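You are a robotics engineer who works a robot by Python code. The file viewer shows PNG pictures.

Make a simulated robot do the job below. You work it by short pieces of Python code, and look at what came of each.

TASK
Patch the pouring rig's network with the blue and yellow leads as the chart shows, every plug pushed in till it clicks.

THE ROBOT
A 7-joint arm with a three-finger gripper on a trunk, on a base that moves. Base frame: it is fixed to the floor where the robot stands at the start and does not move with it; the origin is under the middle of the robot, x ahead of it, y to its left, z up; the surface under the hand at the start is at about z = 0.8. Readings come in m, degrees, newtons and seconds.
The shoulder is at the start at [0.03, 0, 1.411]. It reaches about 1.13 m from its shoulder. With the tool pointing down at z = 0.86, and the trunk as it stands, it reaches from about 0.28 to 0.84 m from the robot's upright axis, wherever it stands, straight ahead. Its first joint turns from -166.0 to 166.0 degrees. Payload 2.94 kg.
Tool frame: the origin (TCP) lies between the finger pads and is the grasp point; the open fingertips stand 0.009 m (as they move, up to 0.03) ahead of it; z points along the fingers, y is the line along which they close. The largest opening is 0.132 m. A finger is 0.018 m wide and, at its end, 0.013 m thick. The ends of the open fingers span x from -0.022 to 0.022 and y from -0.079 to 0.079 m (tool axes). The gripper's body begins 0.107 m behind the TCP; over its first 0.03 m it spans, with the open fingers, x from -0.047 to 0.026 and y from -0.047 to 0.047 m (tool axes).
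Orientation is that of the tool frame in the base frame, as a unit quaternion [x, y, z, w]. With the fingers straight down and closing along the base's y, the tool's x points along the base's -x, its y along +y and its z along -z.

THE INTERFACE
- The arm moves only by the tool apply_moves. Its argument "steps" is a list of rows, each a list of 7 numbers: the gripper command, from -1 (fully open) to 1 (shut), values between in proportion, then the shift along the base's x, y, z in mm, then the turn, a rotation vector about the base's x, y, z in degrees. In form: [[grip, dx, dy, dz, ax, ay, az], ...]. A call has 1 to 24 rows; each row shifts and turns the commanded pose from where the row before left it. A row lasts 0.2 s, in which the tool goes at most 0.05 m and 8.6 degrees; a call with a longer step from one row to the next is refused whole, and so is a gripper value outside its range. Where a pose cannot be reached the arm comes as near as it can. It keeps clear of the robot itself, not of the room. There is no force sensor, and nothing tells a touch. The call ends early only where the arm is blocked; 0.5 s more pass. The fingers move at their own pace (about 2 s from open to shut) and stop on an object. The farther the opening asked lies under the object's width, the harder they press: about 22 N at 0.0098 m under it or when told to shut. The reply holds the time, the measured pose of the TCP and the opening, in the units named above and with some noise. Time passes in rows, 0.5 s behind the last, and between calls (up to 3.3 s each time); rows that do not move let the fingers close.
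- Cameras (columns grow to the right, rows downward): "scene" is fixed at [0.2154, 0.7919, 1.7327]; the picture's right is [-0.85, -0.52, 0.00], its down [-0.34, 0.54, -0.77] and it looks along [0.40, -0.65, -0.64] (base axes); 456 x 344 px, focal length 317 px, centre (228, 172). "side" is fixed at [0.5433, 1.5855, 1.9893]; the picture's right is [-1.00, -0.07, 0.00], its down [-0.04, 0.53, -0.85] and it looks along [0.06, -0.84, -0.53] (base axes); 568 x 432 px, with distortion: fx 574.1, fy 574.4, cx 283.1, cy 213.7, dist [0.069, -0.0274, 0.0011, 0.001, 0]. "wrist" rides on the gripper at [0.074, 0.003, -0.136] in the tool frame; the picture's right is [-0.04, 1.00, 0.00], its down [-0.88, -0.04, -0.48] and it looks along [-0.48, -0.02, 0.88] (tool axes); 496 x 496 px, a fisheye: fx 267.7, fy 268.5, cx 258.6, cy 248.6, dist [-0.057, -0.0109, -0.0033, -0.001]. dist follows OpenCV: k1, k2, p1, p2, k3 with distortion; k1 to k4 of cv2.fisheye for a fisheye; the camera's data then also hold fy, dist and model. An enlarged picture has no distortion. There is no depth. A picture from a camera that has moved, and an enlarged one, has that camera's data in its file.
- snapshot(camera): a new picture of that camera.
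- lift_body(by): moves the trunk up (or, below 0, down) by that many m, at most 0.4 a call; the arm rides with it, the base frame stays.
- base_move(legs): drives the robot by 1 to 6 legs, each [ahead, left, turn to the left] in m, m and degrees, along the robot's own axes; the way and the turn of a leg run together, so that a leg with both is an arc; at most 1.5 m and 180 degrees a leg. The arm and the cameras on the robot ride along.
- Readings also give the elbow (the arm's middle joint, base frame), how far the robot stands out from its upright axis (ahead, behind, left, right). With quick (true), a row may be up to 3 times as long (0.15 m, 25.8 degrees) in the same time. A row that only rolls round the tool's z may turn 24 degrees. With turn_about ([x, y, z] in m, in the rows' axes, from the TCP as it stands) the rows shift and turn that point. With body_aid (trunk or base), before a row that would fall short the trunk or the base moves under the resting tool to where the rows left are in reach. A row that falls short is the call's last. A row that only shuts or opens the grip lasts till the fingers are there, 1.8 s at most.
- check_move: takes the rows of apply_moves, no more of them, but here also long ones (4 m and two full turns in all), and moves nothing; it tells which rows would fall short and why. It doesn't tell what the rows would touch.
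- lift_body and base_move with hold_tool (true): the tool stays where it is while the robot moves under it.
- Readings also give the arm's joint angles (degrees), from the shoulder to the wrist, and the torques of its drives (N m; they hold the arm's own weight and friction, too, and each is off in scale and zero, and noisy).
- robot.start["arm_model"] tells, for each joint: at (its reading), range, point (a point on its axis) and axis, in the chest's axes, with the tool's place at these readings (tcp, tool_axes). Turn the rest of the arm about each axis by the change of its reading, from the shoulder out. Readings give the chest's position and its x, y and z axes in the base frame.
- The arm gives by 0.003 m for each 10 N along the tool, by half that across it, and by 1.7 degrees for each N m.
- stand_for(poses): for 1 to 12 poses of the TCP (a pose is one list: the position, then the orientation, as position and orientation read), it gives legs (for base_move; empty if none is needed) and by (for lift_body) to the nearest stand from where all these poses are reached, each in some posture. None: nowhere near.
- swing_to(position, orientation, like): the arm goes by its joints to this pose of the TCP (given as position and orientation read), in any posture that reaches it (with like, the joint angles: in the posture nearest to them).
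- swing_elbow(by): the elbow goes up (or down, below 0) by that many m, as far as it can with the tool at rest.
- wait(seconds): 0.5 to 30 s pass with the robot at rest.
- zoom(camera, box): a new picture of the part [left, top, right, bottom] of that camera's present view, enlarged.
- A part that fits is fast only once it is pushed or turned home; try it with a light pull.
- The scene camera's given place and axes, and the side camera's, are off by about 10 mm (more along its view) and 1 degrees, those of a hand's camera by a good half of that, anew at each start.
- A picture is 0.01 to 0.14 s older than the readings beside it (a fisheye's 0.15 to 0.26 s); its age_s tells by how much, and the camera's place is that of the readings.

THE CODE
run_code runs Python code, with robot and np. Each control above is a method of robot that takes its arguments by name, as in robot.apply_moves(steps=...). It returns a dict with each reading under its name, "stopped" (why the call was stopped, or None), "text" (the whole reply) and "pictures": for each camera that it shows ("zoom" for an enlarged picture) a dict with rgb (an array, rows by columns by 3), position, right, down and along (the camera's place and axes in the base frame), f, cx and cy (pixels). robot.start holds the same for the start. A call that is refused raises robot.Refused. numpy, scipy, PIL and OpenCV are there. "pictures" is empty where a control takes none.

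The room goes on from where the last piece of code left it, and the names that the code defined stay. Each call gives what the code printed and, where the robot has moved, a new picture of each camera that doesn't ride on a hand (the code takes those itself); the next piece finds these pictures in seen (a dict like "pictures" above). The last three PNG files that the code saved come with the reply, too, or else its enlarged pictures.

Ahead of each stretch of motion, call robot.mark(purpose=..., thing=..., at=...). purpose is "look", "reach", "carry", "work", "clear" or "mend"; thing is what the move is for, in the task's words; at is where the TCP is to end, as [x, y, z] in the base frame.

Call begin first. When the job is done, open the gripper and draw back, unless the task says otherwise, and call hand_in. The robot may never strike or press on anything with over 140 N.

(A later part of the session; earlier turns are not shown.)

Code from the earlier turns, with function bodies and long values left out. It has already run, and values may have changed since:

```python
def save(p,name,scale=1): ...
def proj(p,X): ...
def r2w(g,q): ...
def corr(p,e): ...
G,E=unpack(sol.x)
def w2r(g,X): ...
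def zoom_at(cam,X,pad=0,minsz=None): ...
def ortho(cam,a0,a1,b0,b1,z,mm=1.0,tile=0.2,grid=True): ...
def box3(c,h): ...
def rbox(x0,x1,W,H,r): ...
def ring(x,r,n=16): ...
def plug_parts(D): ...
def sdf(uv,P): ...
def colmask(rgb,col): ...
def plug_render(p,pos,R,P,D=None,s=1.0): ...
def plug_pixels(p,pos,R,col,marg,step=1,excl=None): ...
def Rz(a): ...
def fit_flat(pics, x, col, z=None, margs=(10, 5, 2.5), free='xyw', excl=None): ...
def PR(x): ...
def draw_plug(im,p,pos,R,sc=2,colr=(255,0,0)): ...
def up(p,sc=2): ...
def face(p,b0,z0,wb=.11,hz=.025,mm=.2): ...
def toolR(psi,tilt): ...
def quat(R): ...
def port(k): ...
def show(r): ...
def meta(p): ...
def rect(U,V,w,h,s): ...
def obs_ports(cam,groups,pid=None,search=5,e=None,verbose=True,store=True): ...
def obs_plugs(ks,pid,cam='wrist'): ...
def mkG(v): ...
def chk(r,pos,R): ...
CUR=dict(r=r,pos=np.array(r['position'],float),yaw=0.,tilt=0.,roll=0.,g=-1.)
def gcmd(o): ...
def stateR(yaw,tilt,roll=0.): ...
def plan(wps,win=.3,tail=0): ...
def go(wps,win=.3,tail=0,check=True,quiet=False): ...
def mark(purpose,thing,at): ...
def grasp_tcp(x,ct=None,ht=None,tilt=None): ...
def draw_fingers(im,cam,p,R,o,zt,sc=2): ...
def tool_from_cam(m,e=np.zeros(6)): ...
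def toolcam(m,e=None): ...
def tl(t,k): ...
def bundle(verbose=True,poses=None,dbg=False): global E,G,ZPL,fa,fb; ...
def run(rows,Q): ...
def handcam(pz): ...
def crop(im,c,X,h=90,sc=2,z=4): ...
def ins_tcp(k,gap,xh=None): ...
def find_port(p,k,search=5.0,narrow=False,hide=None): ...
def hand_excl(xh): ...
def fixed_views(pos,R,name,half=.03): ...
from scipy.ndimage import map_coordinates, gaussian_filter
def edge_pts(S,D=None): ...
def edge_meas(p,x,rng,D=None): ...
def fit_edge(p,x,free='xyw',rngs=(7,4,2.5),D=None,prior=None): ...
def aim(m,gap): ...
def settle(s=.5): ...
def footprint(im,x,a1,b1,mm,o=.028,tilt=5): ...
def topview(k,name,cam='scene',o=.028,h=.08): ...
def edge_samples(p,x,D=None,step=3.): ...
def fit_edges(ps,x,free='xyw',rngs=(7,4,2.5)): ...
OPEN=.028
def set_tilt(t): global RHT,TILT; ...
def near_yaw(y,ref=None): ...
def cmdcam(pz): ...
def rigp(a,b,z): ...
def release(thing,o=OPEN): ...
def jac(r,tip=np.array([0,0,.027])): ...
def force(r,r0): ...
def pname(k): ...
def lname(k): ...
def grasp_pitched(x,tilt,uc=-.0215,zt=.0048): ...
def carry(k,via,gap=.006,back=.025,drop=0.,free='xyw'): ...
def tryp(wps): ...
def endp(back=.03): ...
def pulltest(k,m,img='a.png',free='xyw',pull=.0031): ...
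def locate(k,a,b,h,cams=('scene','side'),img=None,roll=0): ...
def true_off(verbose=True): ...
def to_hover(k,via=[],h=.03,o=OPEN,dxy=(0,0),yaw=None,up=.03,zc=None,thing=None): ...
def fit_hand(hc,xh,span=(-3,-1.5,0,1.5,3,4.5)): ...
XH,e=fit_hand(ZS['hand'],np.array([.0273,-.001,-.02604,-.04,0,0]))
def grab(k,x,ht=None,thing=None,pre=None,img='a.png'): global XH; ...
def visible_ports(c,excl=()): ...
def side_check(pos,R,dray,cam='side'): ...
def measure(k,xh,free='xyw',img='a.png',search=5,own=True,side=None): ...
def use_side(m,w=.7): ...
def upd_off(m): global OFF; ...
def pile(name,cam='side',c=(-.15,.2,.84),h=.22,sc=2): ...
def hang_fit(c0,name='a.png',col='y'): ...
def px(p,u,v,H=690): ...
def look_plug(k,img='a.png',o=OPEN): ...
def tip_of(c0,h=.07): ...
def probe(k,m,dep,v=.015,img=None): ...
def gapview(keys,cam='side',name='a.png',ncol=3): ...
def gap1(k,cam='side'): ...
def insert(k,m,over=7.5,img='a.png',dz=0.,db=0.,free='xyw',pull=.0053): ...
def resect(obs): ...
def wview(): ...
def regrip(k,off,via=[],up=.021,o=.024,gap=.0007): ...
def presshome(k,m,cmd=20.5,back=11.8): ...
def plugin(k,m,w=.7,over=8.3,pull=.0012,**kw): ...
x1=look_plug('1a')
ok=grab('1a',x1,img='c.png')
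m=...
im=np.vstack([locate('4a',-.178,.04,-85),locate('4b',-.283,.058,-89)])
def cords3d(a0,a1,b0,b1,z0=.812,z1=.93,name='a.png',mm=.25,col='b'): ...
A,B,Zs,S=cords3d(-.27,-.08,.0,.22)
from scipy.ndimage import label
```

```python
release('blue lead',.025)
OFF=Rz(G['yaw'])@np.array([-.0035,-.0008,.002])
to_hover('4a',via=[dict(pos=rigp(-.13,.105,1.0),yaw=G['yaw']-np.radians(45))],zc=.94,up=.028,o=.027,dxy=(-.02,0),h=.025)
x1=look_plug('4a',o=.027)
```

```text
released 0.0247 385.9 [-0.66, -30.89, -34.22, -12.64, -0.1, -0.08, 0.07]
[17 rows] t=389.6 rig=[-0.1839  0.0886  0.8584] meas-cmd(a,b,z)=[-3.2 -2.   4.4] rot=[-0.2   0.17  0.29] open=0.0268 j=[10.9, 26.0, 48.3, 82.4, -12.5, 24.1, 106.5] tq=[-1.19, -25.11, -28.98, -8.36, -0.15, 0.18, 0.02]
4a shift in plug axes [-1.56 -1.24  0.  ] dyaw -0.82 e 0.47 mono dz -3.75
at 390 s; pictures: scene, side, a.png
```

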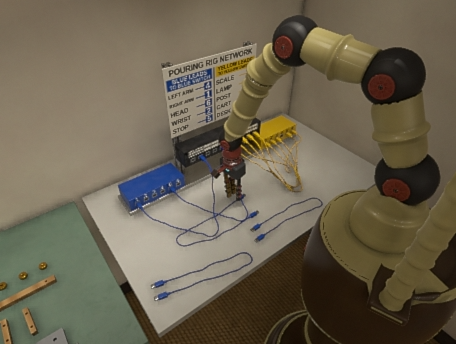

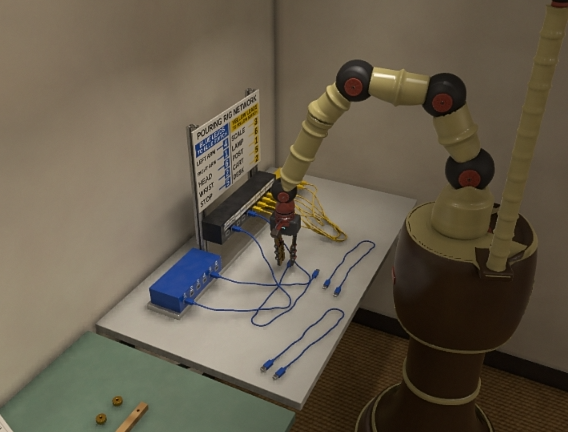

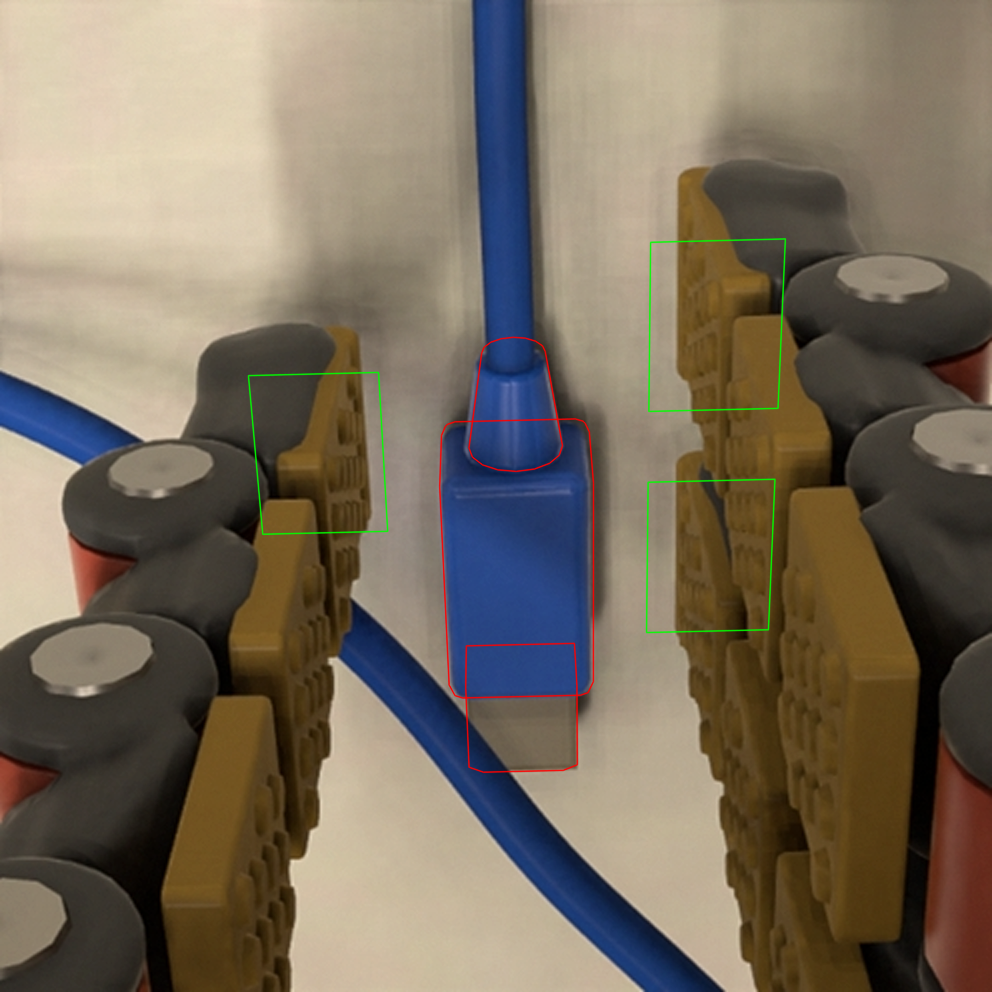

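```python
OFF=Rz(G['yaw'])@np.array([-.0035,-.0012,.0035]); x1=look_plug('4a',o=.027,img='c.png')
ok=grab('4a',x1,pre=[((-17,0,14),.06),((0,0,12),.06),((0,0,0),.045)],img='c.png'); print(ok,XH,CUR['r']['opening'])
pile('a.png','side',c=(-.18,.08,.83),h=.08)
```

```text
4a shift in plug axes [ 0.03 -1.26  0.  ] dyaw -0.79 e 0.55 mono dz -2.33
[6 rows] t=392.5 rig=[-0.1844  0.0686  0.8304] meas-cmd=[-4.7 -2.3  2.9] open=0.0151 tq=[-0.58, -24.05, -27.67, -7.52, -0.02, 0.73, -0.11] stop=None
start [ 27.29  -0.3  -26.04] fit [ 28.42  -0.34 -26.04] -0.55 0.62 | mono [ 28.08  -0.35 -25.6 ] 0.61 | +pitch [ 28.54  -0.35 -26.18] -0.9
True [ 0.0282 -0.0003 -0.0258 -0.0094  0.      0.    ] 0.0151
at 393 s; pictures: scene, side, c.png, a.png
```

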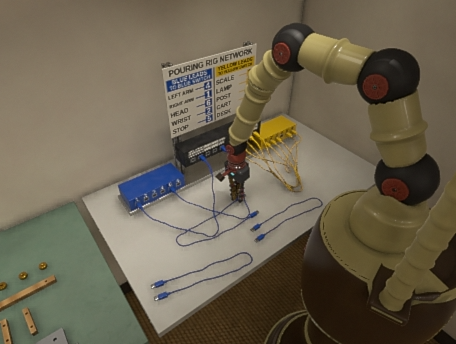

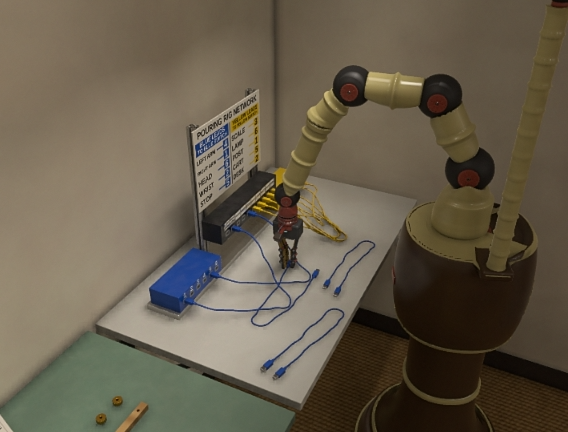

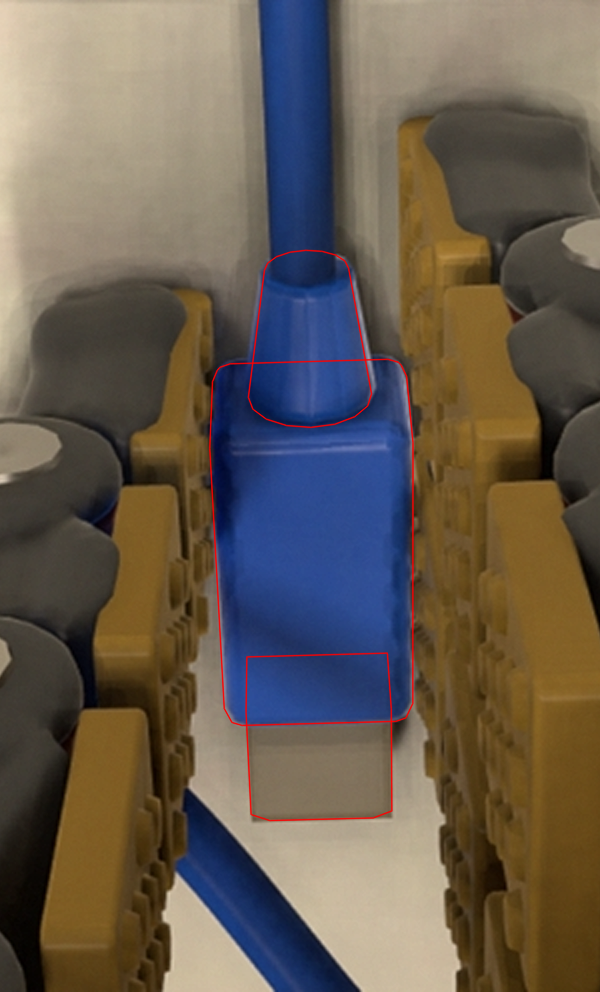

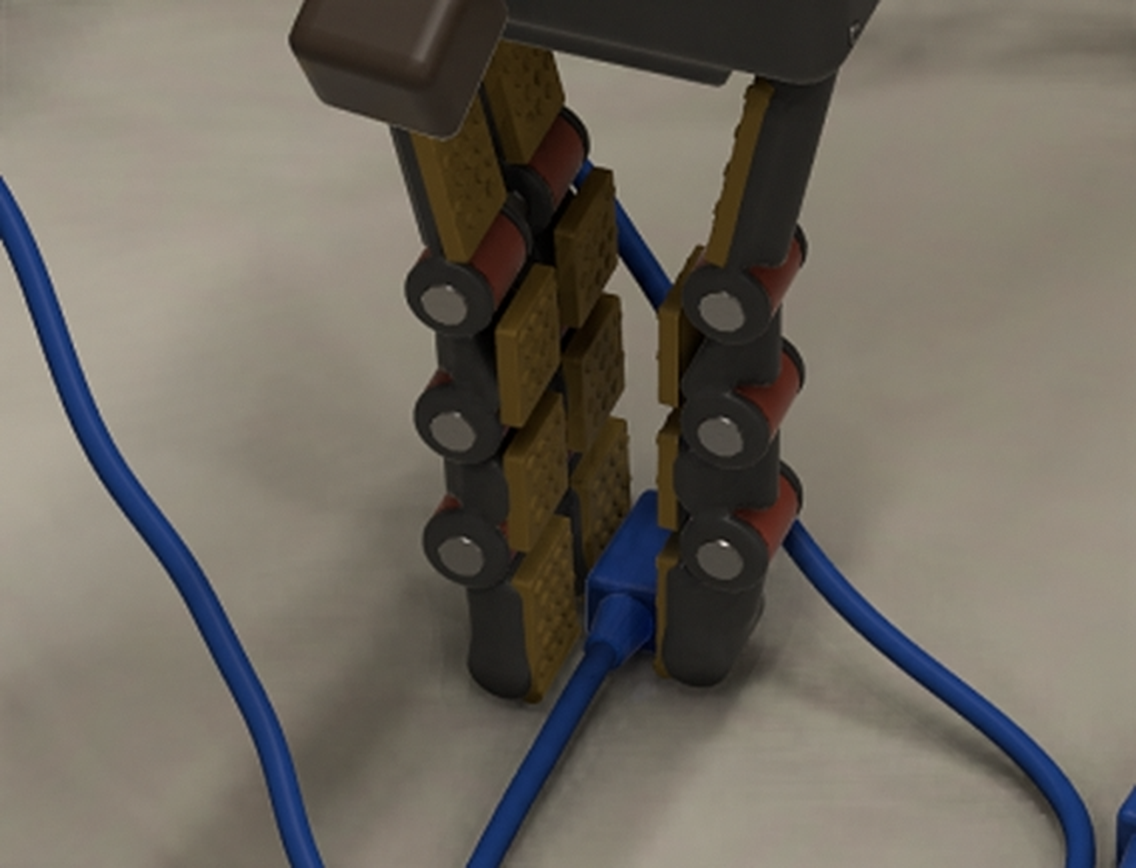

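```python
q=w2r(G,CUR['pos']); Y=G['yaw']; OFF=Rz(Y)@np.array([-.0033,-.0012,.0018])
m=carry('P3',[dict(pos=rigp(q[0],q[1]+.012,q[2]+.01),v=.06),dict(pos=rigp(-.178,.112,.848),yaw=Y-np.radians(68),v=.1),dict(pos=rigp(-.155,.105,.96),yaw=Y-np.radians(25),v=.18),dict(pos=rigp(-.11,.093,.975),yaw='end',v=.18)],back=.02,drop=.003)
save(ortho('scene',-.45,.0,-.22,.58,0.803,mm=.65),'c.png')
```

```text
[17 rows] t=396.4 rig=[-0.0466  0.0892  0.9631] meas-cmd(a,b,z)=[-2.9 -2.2  0.7] rot=[ 0.13 -0.11  0.02] open=0.0151 j=[15.0, 30.8, 33.6, 75.1, -0.6, 35.1, 6.6] tq=[-0.63, -29.22, -33.44, -13.51, -0.1, 0.08, -0.04]
P3: ports ['P1', 'B2', 'B3', 'B4', 'B6'] res 0.8 own [-0.03 -0.2 ] q0.68 | in hand [ 28.32  -0.46 -25.82] [-1.5  0.   0. ] e0.57
  nose-port(a,b,z) [-5.11 -0.79 -0.43] ypr [-0.83 -0.09  0.16] true-cmd [-2.5 -1.8  1.3]
  side view: along the ray -0.5 mm (contrast 1.33) -> [-0.32 -0.    0.38]
at 397 s; pictures: scene, side, b.png, a.png, c.png
```

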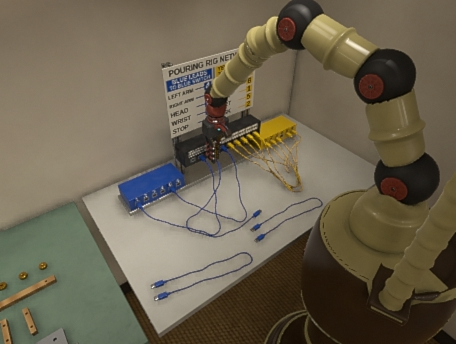

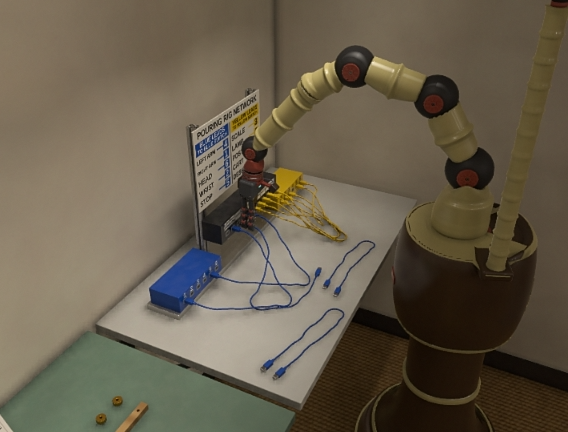

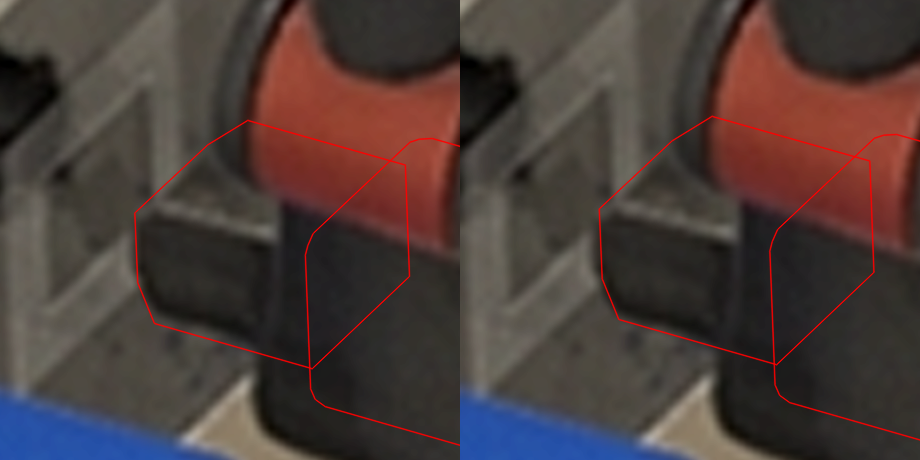

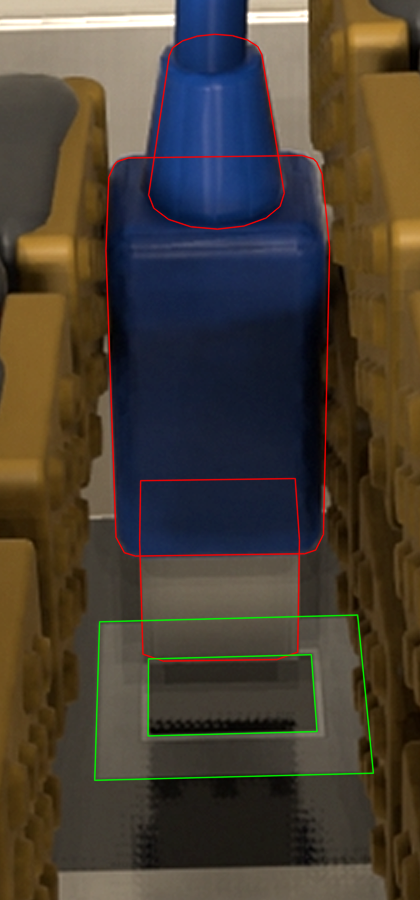

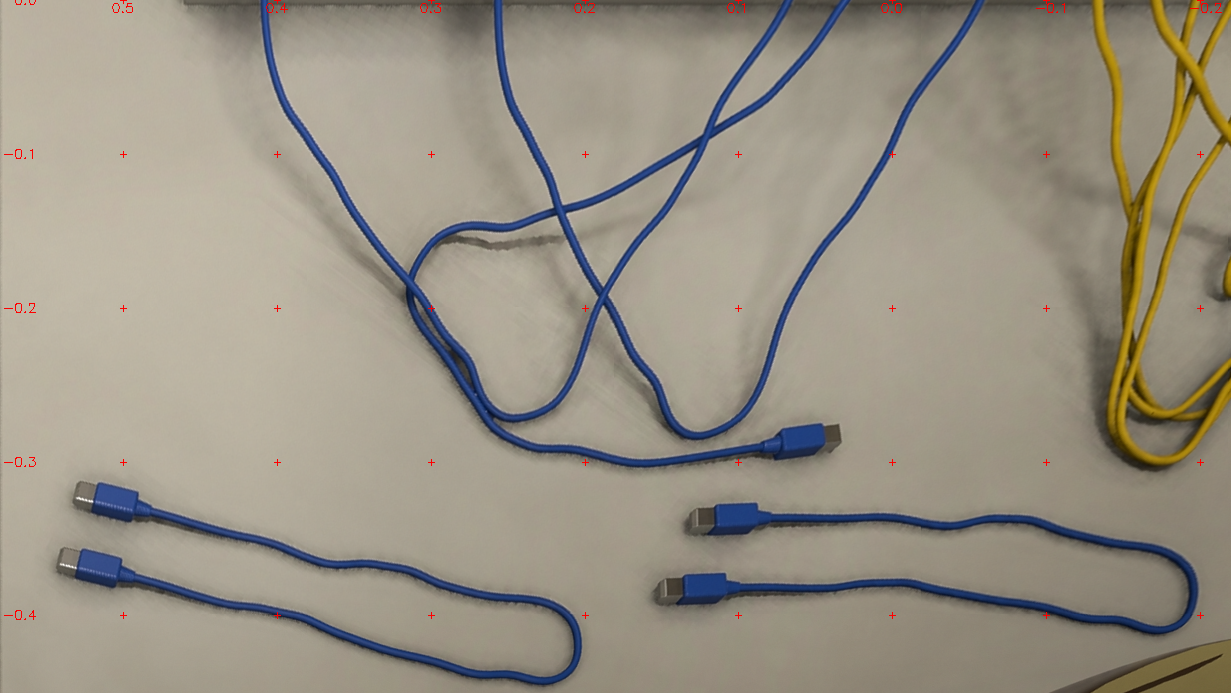

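```python
q=plugin('P3',m,w=.4,img='c.png')
if 'ok' not in q and q['dn'][0]>12.5:
    im=locate('4b',-.286,.048,-82,img='b.png')
    release('blue lead',.024)
    OFF=Rz(G['yaw'])@np.array([-.0042,-.0012,.0027])
    to_hover('4b',via=[dict(pos=rigp(-.16,.085,.99),yaw=G['yaw']-np.radians(40),g=gcmd(OPEN))],zc=.905,up=.028)
    x1=look_plug('4b')
```

```text
entering [ 3.9 -2.7 -0.5]
home [16.5 -3.7 -3.7] -4.56
cmd 11.6 F [-4.6 -3.1  4.1] [-5.9 -3.7  4.6] j6 1.39 1.74 nose [13.    0.02 -0.28] ypr [ 0.21 -0.11  0.24] inhand 28.17 open 0.0151
4b [-0.2866  0.0492  0.805 ] hd -82.3 col 0.13 edge 0.91 | free dz -0.3 p 0.4 r -2.0 e 0.91
released 0.0238 401.4 [-0.51, -30.12, -32.48, -12.47, 0.0, -0.06, -0.02]
[15 rows] t=404.9 rig=[-0.291   0.0727  0.8621] meas-cmd(a,b,z)=[-5.  -4.7  3.8] rot=[ 0.12 -0.08  0.26] open=0.0279 j=[10.4, 13.1, 58.0, 94.9, -19.3, 14.8, 112.2] tq=[-1.41, -19.65, -26.65, -6.55, -0.22, 0.3, -0.09]
4b shift in plug axes [-0.58  0.21  0.  ] dyaw -0.03 e 0.65 mono dz -1.90
at 405 s; pictures: scene, side, c.png, b.png, a.png
```

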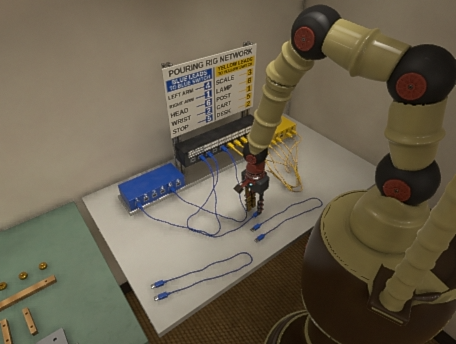

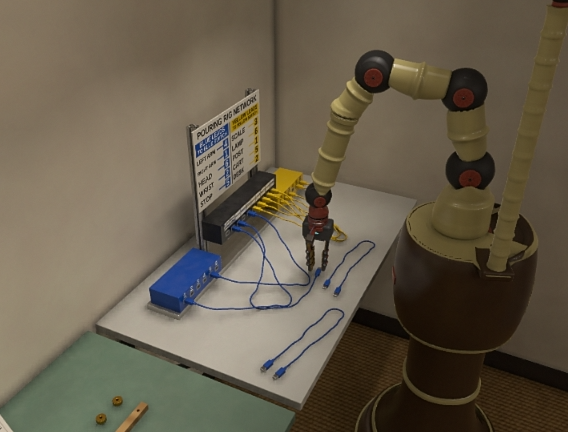

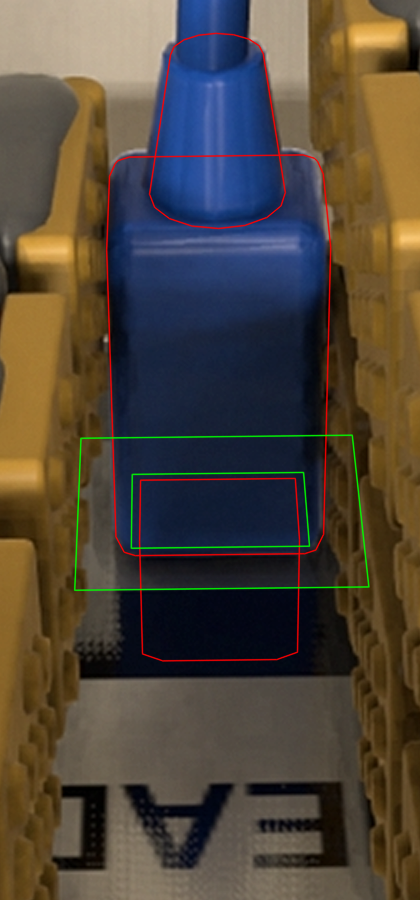

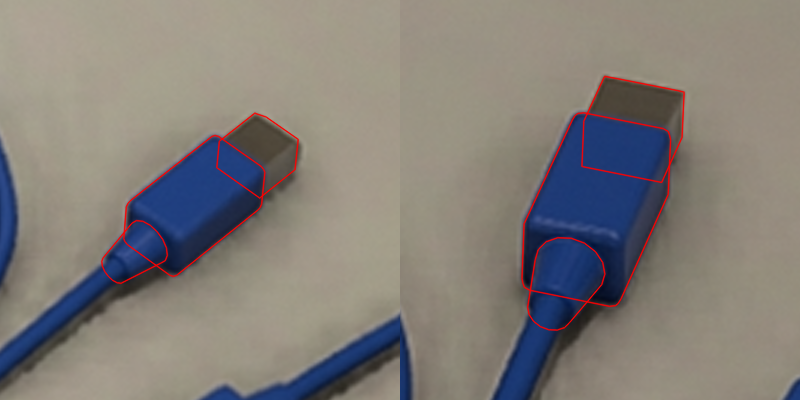

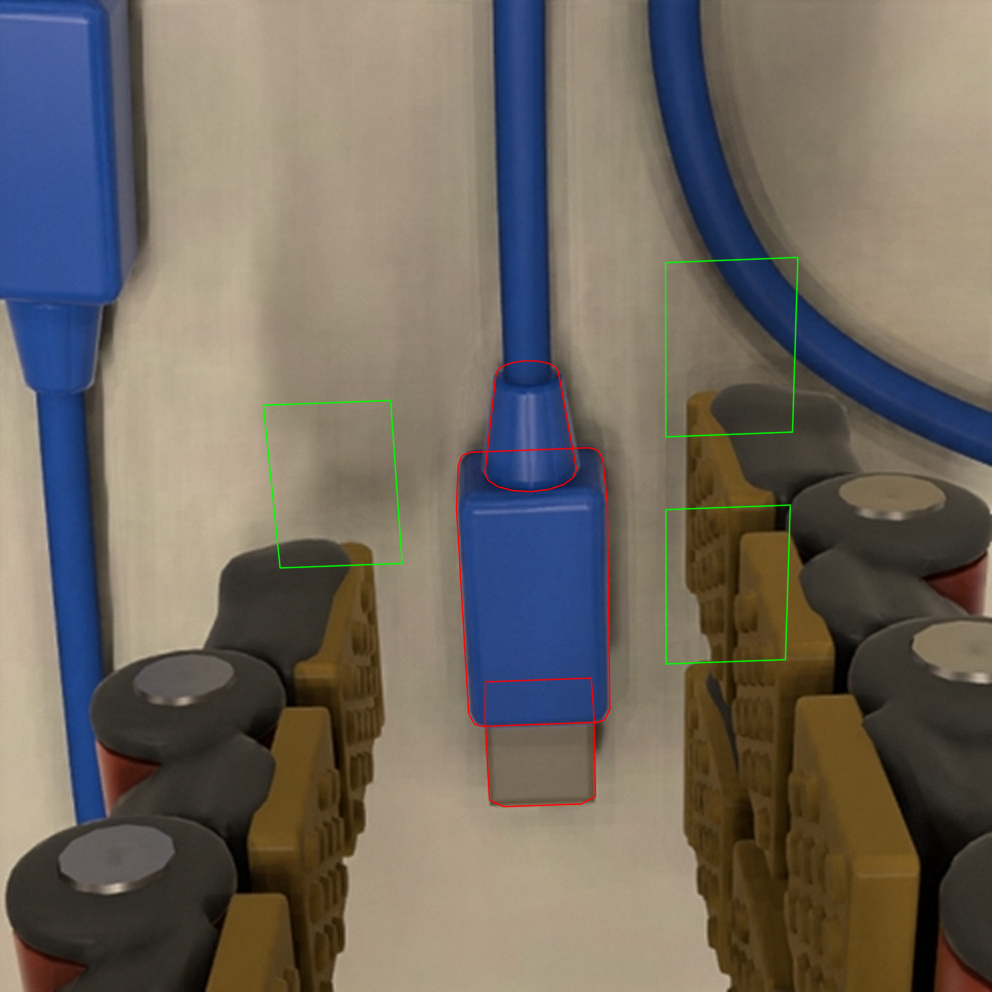

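```python
ok=grab('4b',x1,pre=[((10,-1.5,13),.09),((10,-1.5,0),.045),((0,0,0),.04)],img='c.png'); print(ok,XH,CUR['r']['opening'])
if .0138<CUR['r']['opening']<.0163 and XH[0]>.0258:
    q=w2r(G,CUR['pos']); Y=G['yaw']; OFF=Rz(Y)@np.array([-.0025,-.0015,.0018])
    m=carry('B6',[dict(pos=rigp(q[0],q[1],q[2]+.03),v=.1),dict(pos=rigp(-.27,.14,.96),yaw=Y-np.radians(55),v=.2),dict(pos=rigp(-.18,.225,.96),yaw=Y-np.radians(15),v=.2),dict(pos=rigp(-.11,.24,.915),yaw='end',v=.18)],back=.018,drop=.008)
    pile('c.png','scene',c=(-.02,.22,.92),h=.1)
```

```text
[6 rows] t=407.8 rig=[-0.2896  0.0758  0.831 ] meas-cmd=[-3.7 -2.2  2.7] open=0.0153 tq=[-0.32, -19.53, -24.56, -4.77, -0.02, 0.68, -0.02] stop=None
start [ 27.29  -0.3  -26.04] fit [ 28.36  -0.32 -26.04] -0.49 0.65 | mono [ 28.25  -0.32 -25.9 ] 0.64 | +pitch [ 28.52  -0.32 -26.22] -0.7
True [ 0.0283 -0.0003 -0.026  -0.0085  0.      0.    ] 0.0153
[18 rows] t=411.7 rig=[-0.0486  0.2394  0.8743] meas-cmd(a,b,z)=[-4.  -2.4  1.7] rot=[0.17 0.26 0.32] open=0.0153 j=[2.2, 43.2, 33.1, 65.6, -2.5, 33.3, 20.8] tq=[-0.97, -32.54, -32.26, -11.77, -0.04, 0.01, -0.01]
B6: ports ['P1', 'B2', 'B3', 'B4', 'B6'] res 1.5 own [ 0.14 -0.4 ] q0.37 | in hand [ 28.36  -0.47 -25.97] [-1.3  0.   0. ] e0.57
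  nose-port(a,b,z) [-7.42 -0.26  0.12] ypr [-0.47  0.23  0.12] true-cmd [-3.9 -1.7  2.1]
  side view: along the ray 1.0 mm (contrast 1.31) -> [ 0.64  0.   -0.77]
at 412 s; pictures: scene, side, b.png, a.png, c.png
```

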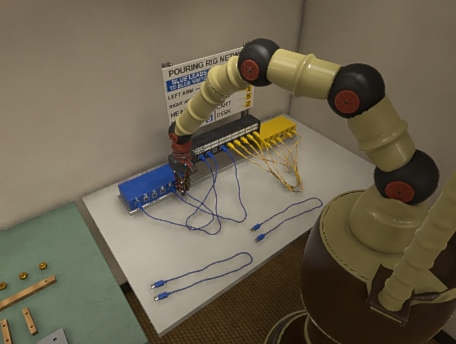

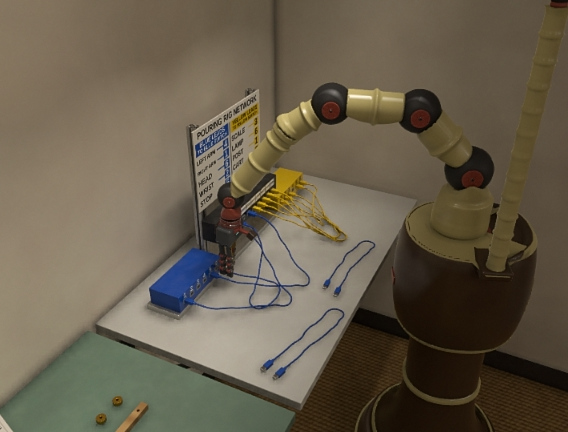

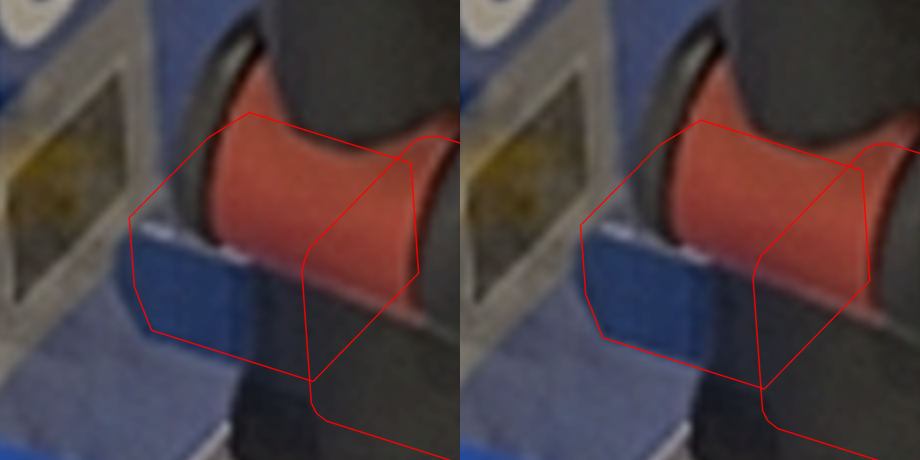

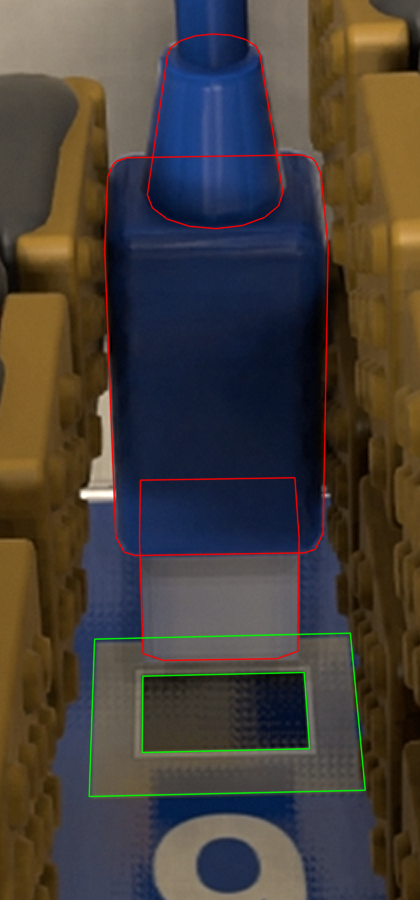

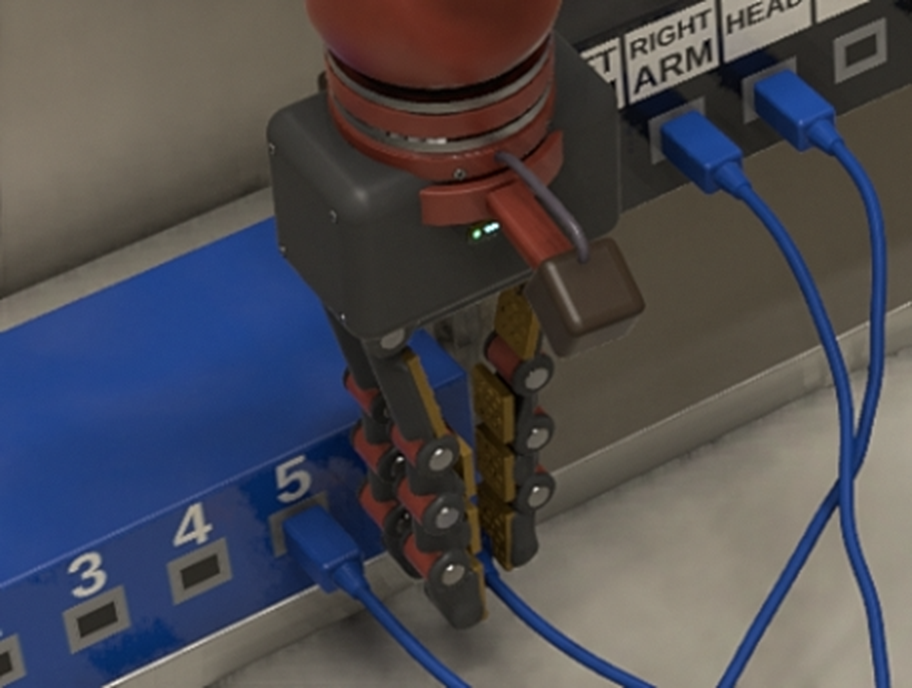

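```python
q=plugin('B6',m,w=1.)
im=np.vstack([locate('6a',-.338,.117,91),locate('6b',-.384,.141,91.5)]); save(im,'b.png')
save(ortho('scene',-.48,.0,-.22,.58,0.803,mm=.65),'c.png')
```

```text
entering [2.2 1.6 1.4]
home [18.  -0.3 -0.4] -4.91
cmd 11.6 F [0.9 0.4 3.7] [-1.7 -0.6  4.5] j6 -0.38 0.36 nose [13.66  0.07 -1.15] ypr [-0.22  0.05  0.06] inhand 29.08 open 0.0153
6a [-0.339   0.1196  0.805 ] hd 91.8 col 0.13 edge 0.83 | free dz 0.0 p -0.4 r 2.8 e 0.91
6b [-0.3842  0.1402  0.805 ] hd 91.9 col 0.14 edge 0.84 | free dz -0.1 p -0.3 r 2.7 e 0.89
at 415 s; pictures: scene, side, a.png, b.png, c.png
```

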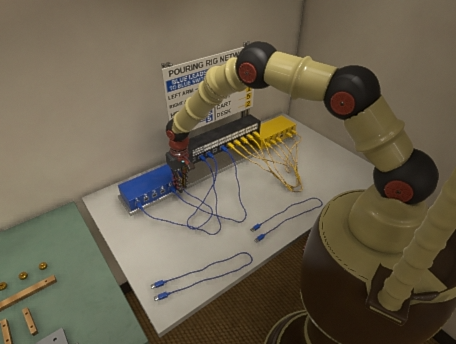

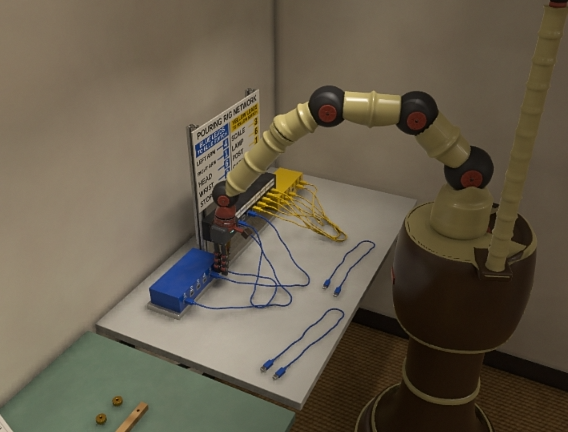

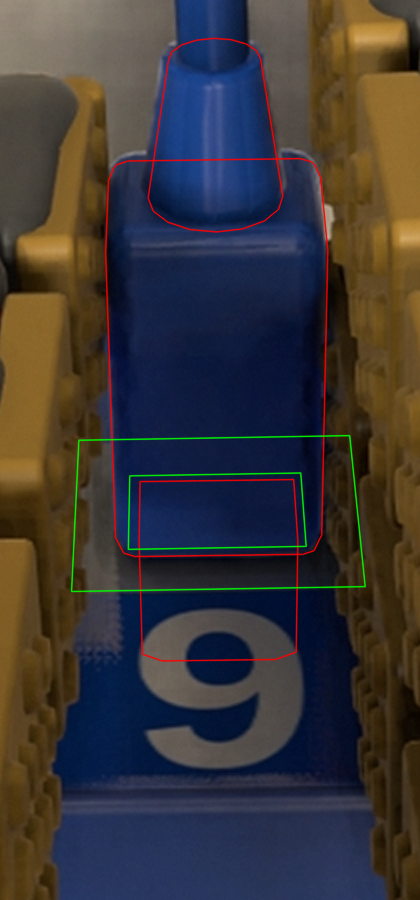

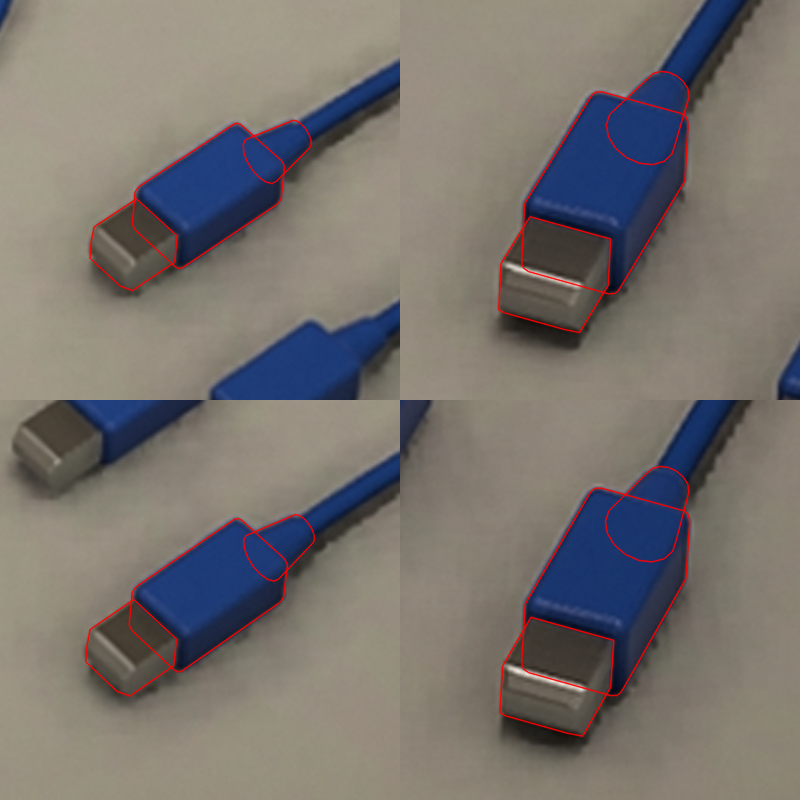

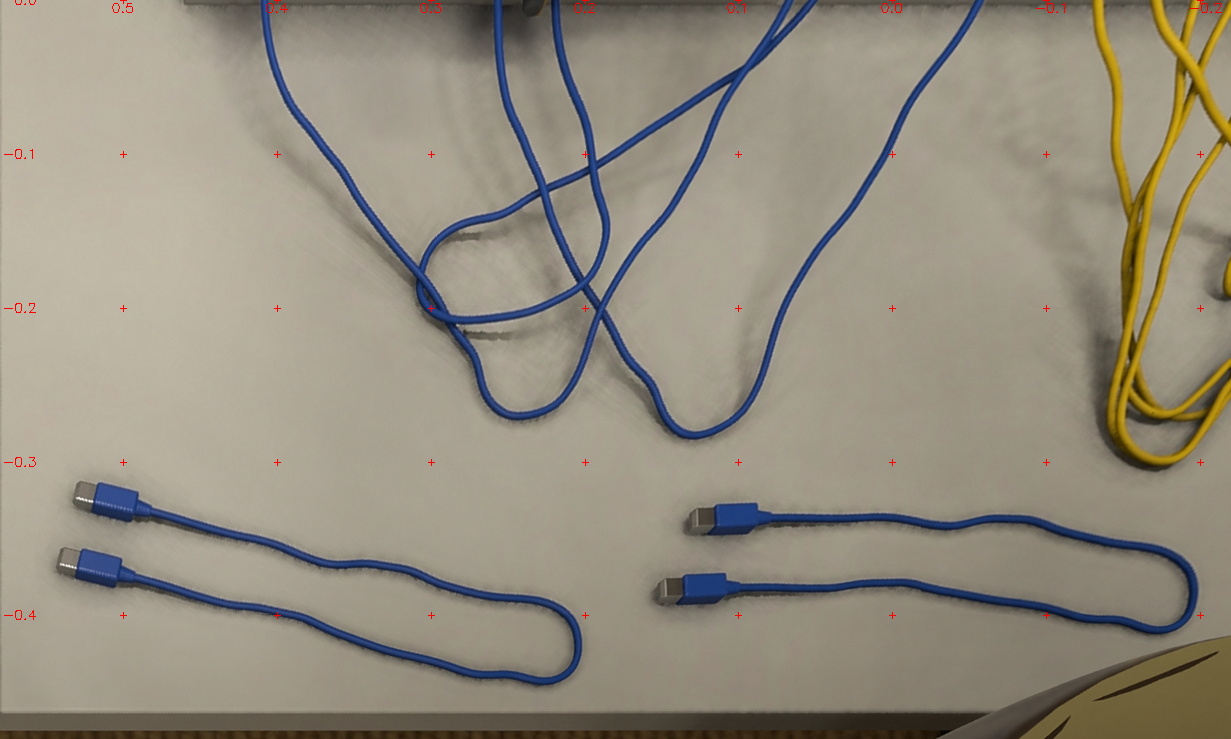

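```python
im=np.vstack([locate('5a',-.324,.519,76),locate('5b',-.367,.53,76)]); save(im,'b.png')
release('blue lead',.024)
OFF=Rz(G['yaw'])@np.array([-.003,-.0015,.0022])
to_hover('5a',via=[dict(pos=rigp(-.11,.29,.93),yaw=G['yaw']+np.radians(18),g=gcmd(OPEN))],zc=.895,up=.028)
x1=look_plug('5a')
```

```text
5a [-0.3241  0.5194  0.805 ] hd 75.9 col 0.10 edge 0.87 | free dz 0.0 p -0.8 r 2.8 e 0.88
5b [-0.3668  0.5301  0.805 ] hd 75.9 col 0.10 edge 0.89 | free dz 0.0 p -0.7 r 3.2 e 0.91
released 0.0238 417.1 [-0.12, -33.02, -33.21, -12.07, 0.12, -0.02, 0.0]
[14 rows] t=420.4 rig=[-0.331   0.4918  0.8603] meas-cmd(a,b,z)=[-3.2 -2.6  1.5] rot=[-0.22  0.05  0.13] open=0.0283 j=[-29.2, 33.8, 40.5, 77.6, 5.3, 23.4, -29.9] tq=[-1.02, -28.44, -30.66, -10.54, 0.1, 0.04, -0.07]
5a shift in plug axes [0.38 1.51 0.  ] dyaw -0.22 e 0.64 mono dz -2.77
at 421 s; pictures: scene, side, b.png, a.png
```

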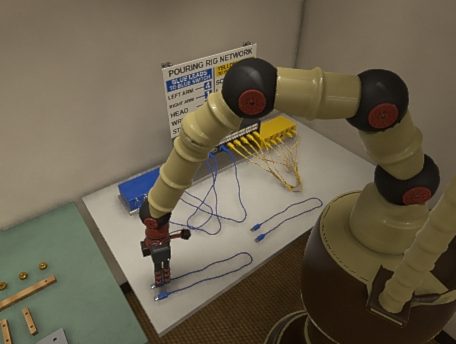

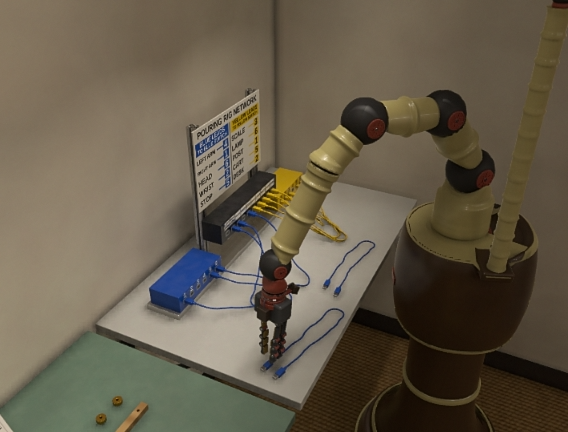

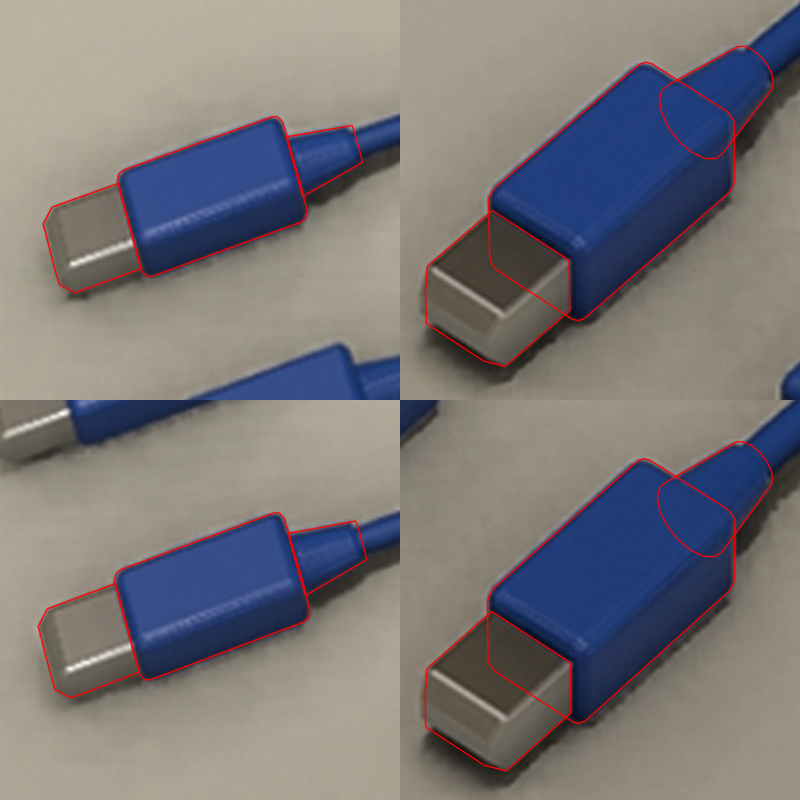

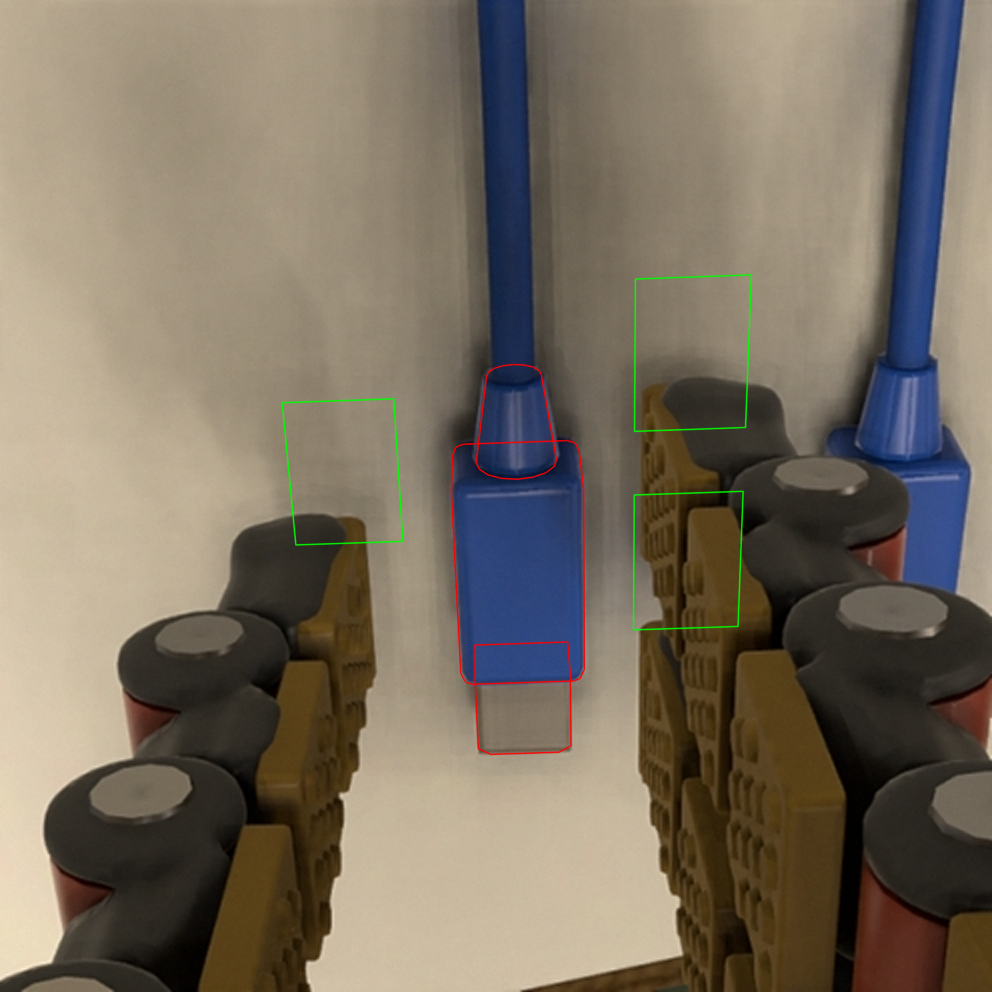

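```python
ok=grab('5a',x1,img='c.png'); print(ok,XH,CUR['r']['opening'])
if .0138<CUR['r']['opening']<.0163 and XH[0]>.0258:
    q=w2r(G,CUR['pos']); Y=G['yaw']; OFF=Rz(Y)@np.array([-.003,-.0017,.002])
    m=carry('P1',[dict(pos=rigp(q[0],q[1],q[2]+.025),v=.1),dict(pos=rigp(-.24,.41,.93),yaw=Y+np.radians(50),v=.2),dict(pos=rigp(-.16,.27,.985),yaw=Y+np.radians(18),v=.2),dict(pos=rigp(-.115,.17,.985),yaw='end',v=.2)],back=.02,drop=.004)
    save(ortho('scene',-.48,.0,-.22,.6,0.803,mm=.65),'c.png')
```

```text
[5 rows] t=422.9 rig=[-0.334   0.4941  0.8292] meas-cmd=[-4.8 -1.1  0.4] open=0.0152 tq=[-0.28, -28.51, -29.42, -9.89, -0.03, -0.06, 0.1] stop=None
start [ 27.29  -0.3  -26.04] fit [ 27.21  -0.27 -26.04] -0.43 0.76 | mono [ 26.96  -0.27 -25.71] 0.77 | +pitch [ 27.18  -0.27 -25.99] -0.6
True [ 0.0271 -0.0003 -0.0259 -0.0075  0.      0.    ] 0.0152
[17 rows] t=426.9 rig=[-0.0474  0.1601  0.9639] meas-cmd(a,b,z)=[-4.5 -3.7  1.7] rot=[0.08 0.12 0.26] open=0.0152 j=[8.8, 32.5, 32.6, 73.0, -1.5, 36.8, 13.3] tq=[-0.91, -30.11, -33.6, -12.79, -0.12, -0.04, -0.05]
P1: ports ['P4', 'B2', 'B3', 'B4', 'P1'] res 1.4 own [-0.17 -0.33] q0.57 | in hand [ 27.08  -0.31 -25.88] [-1.  0.  0.] e0.62
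  nose-port(a,b,z) [-6.18 -1.62  0.69] ypr [-0.28  0.14  0.  ] true-cmd [-3.1 -3.4  2.8]
  side view: along the ray 0.4 mm (contrast 1.29) -> [ 0.26  0.   -0.31]
at 427 s; pictures: scene, side, b.png, a.png, c.png
```

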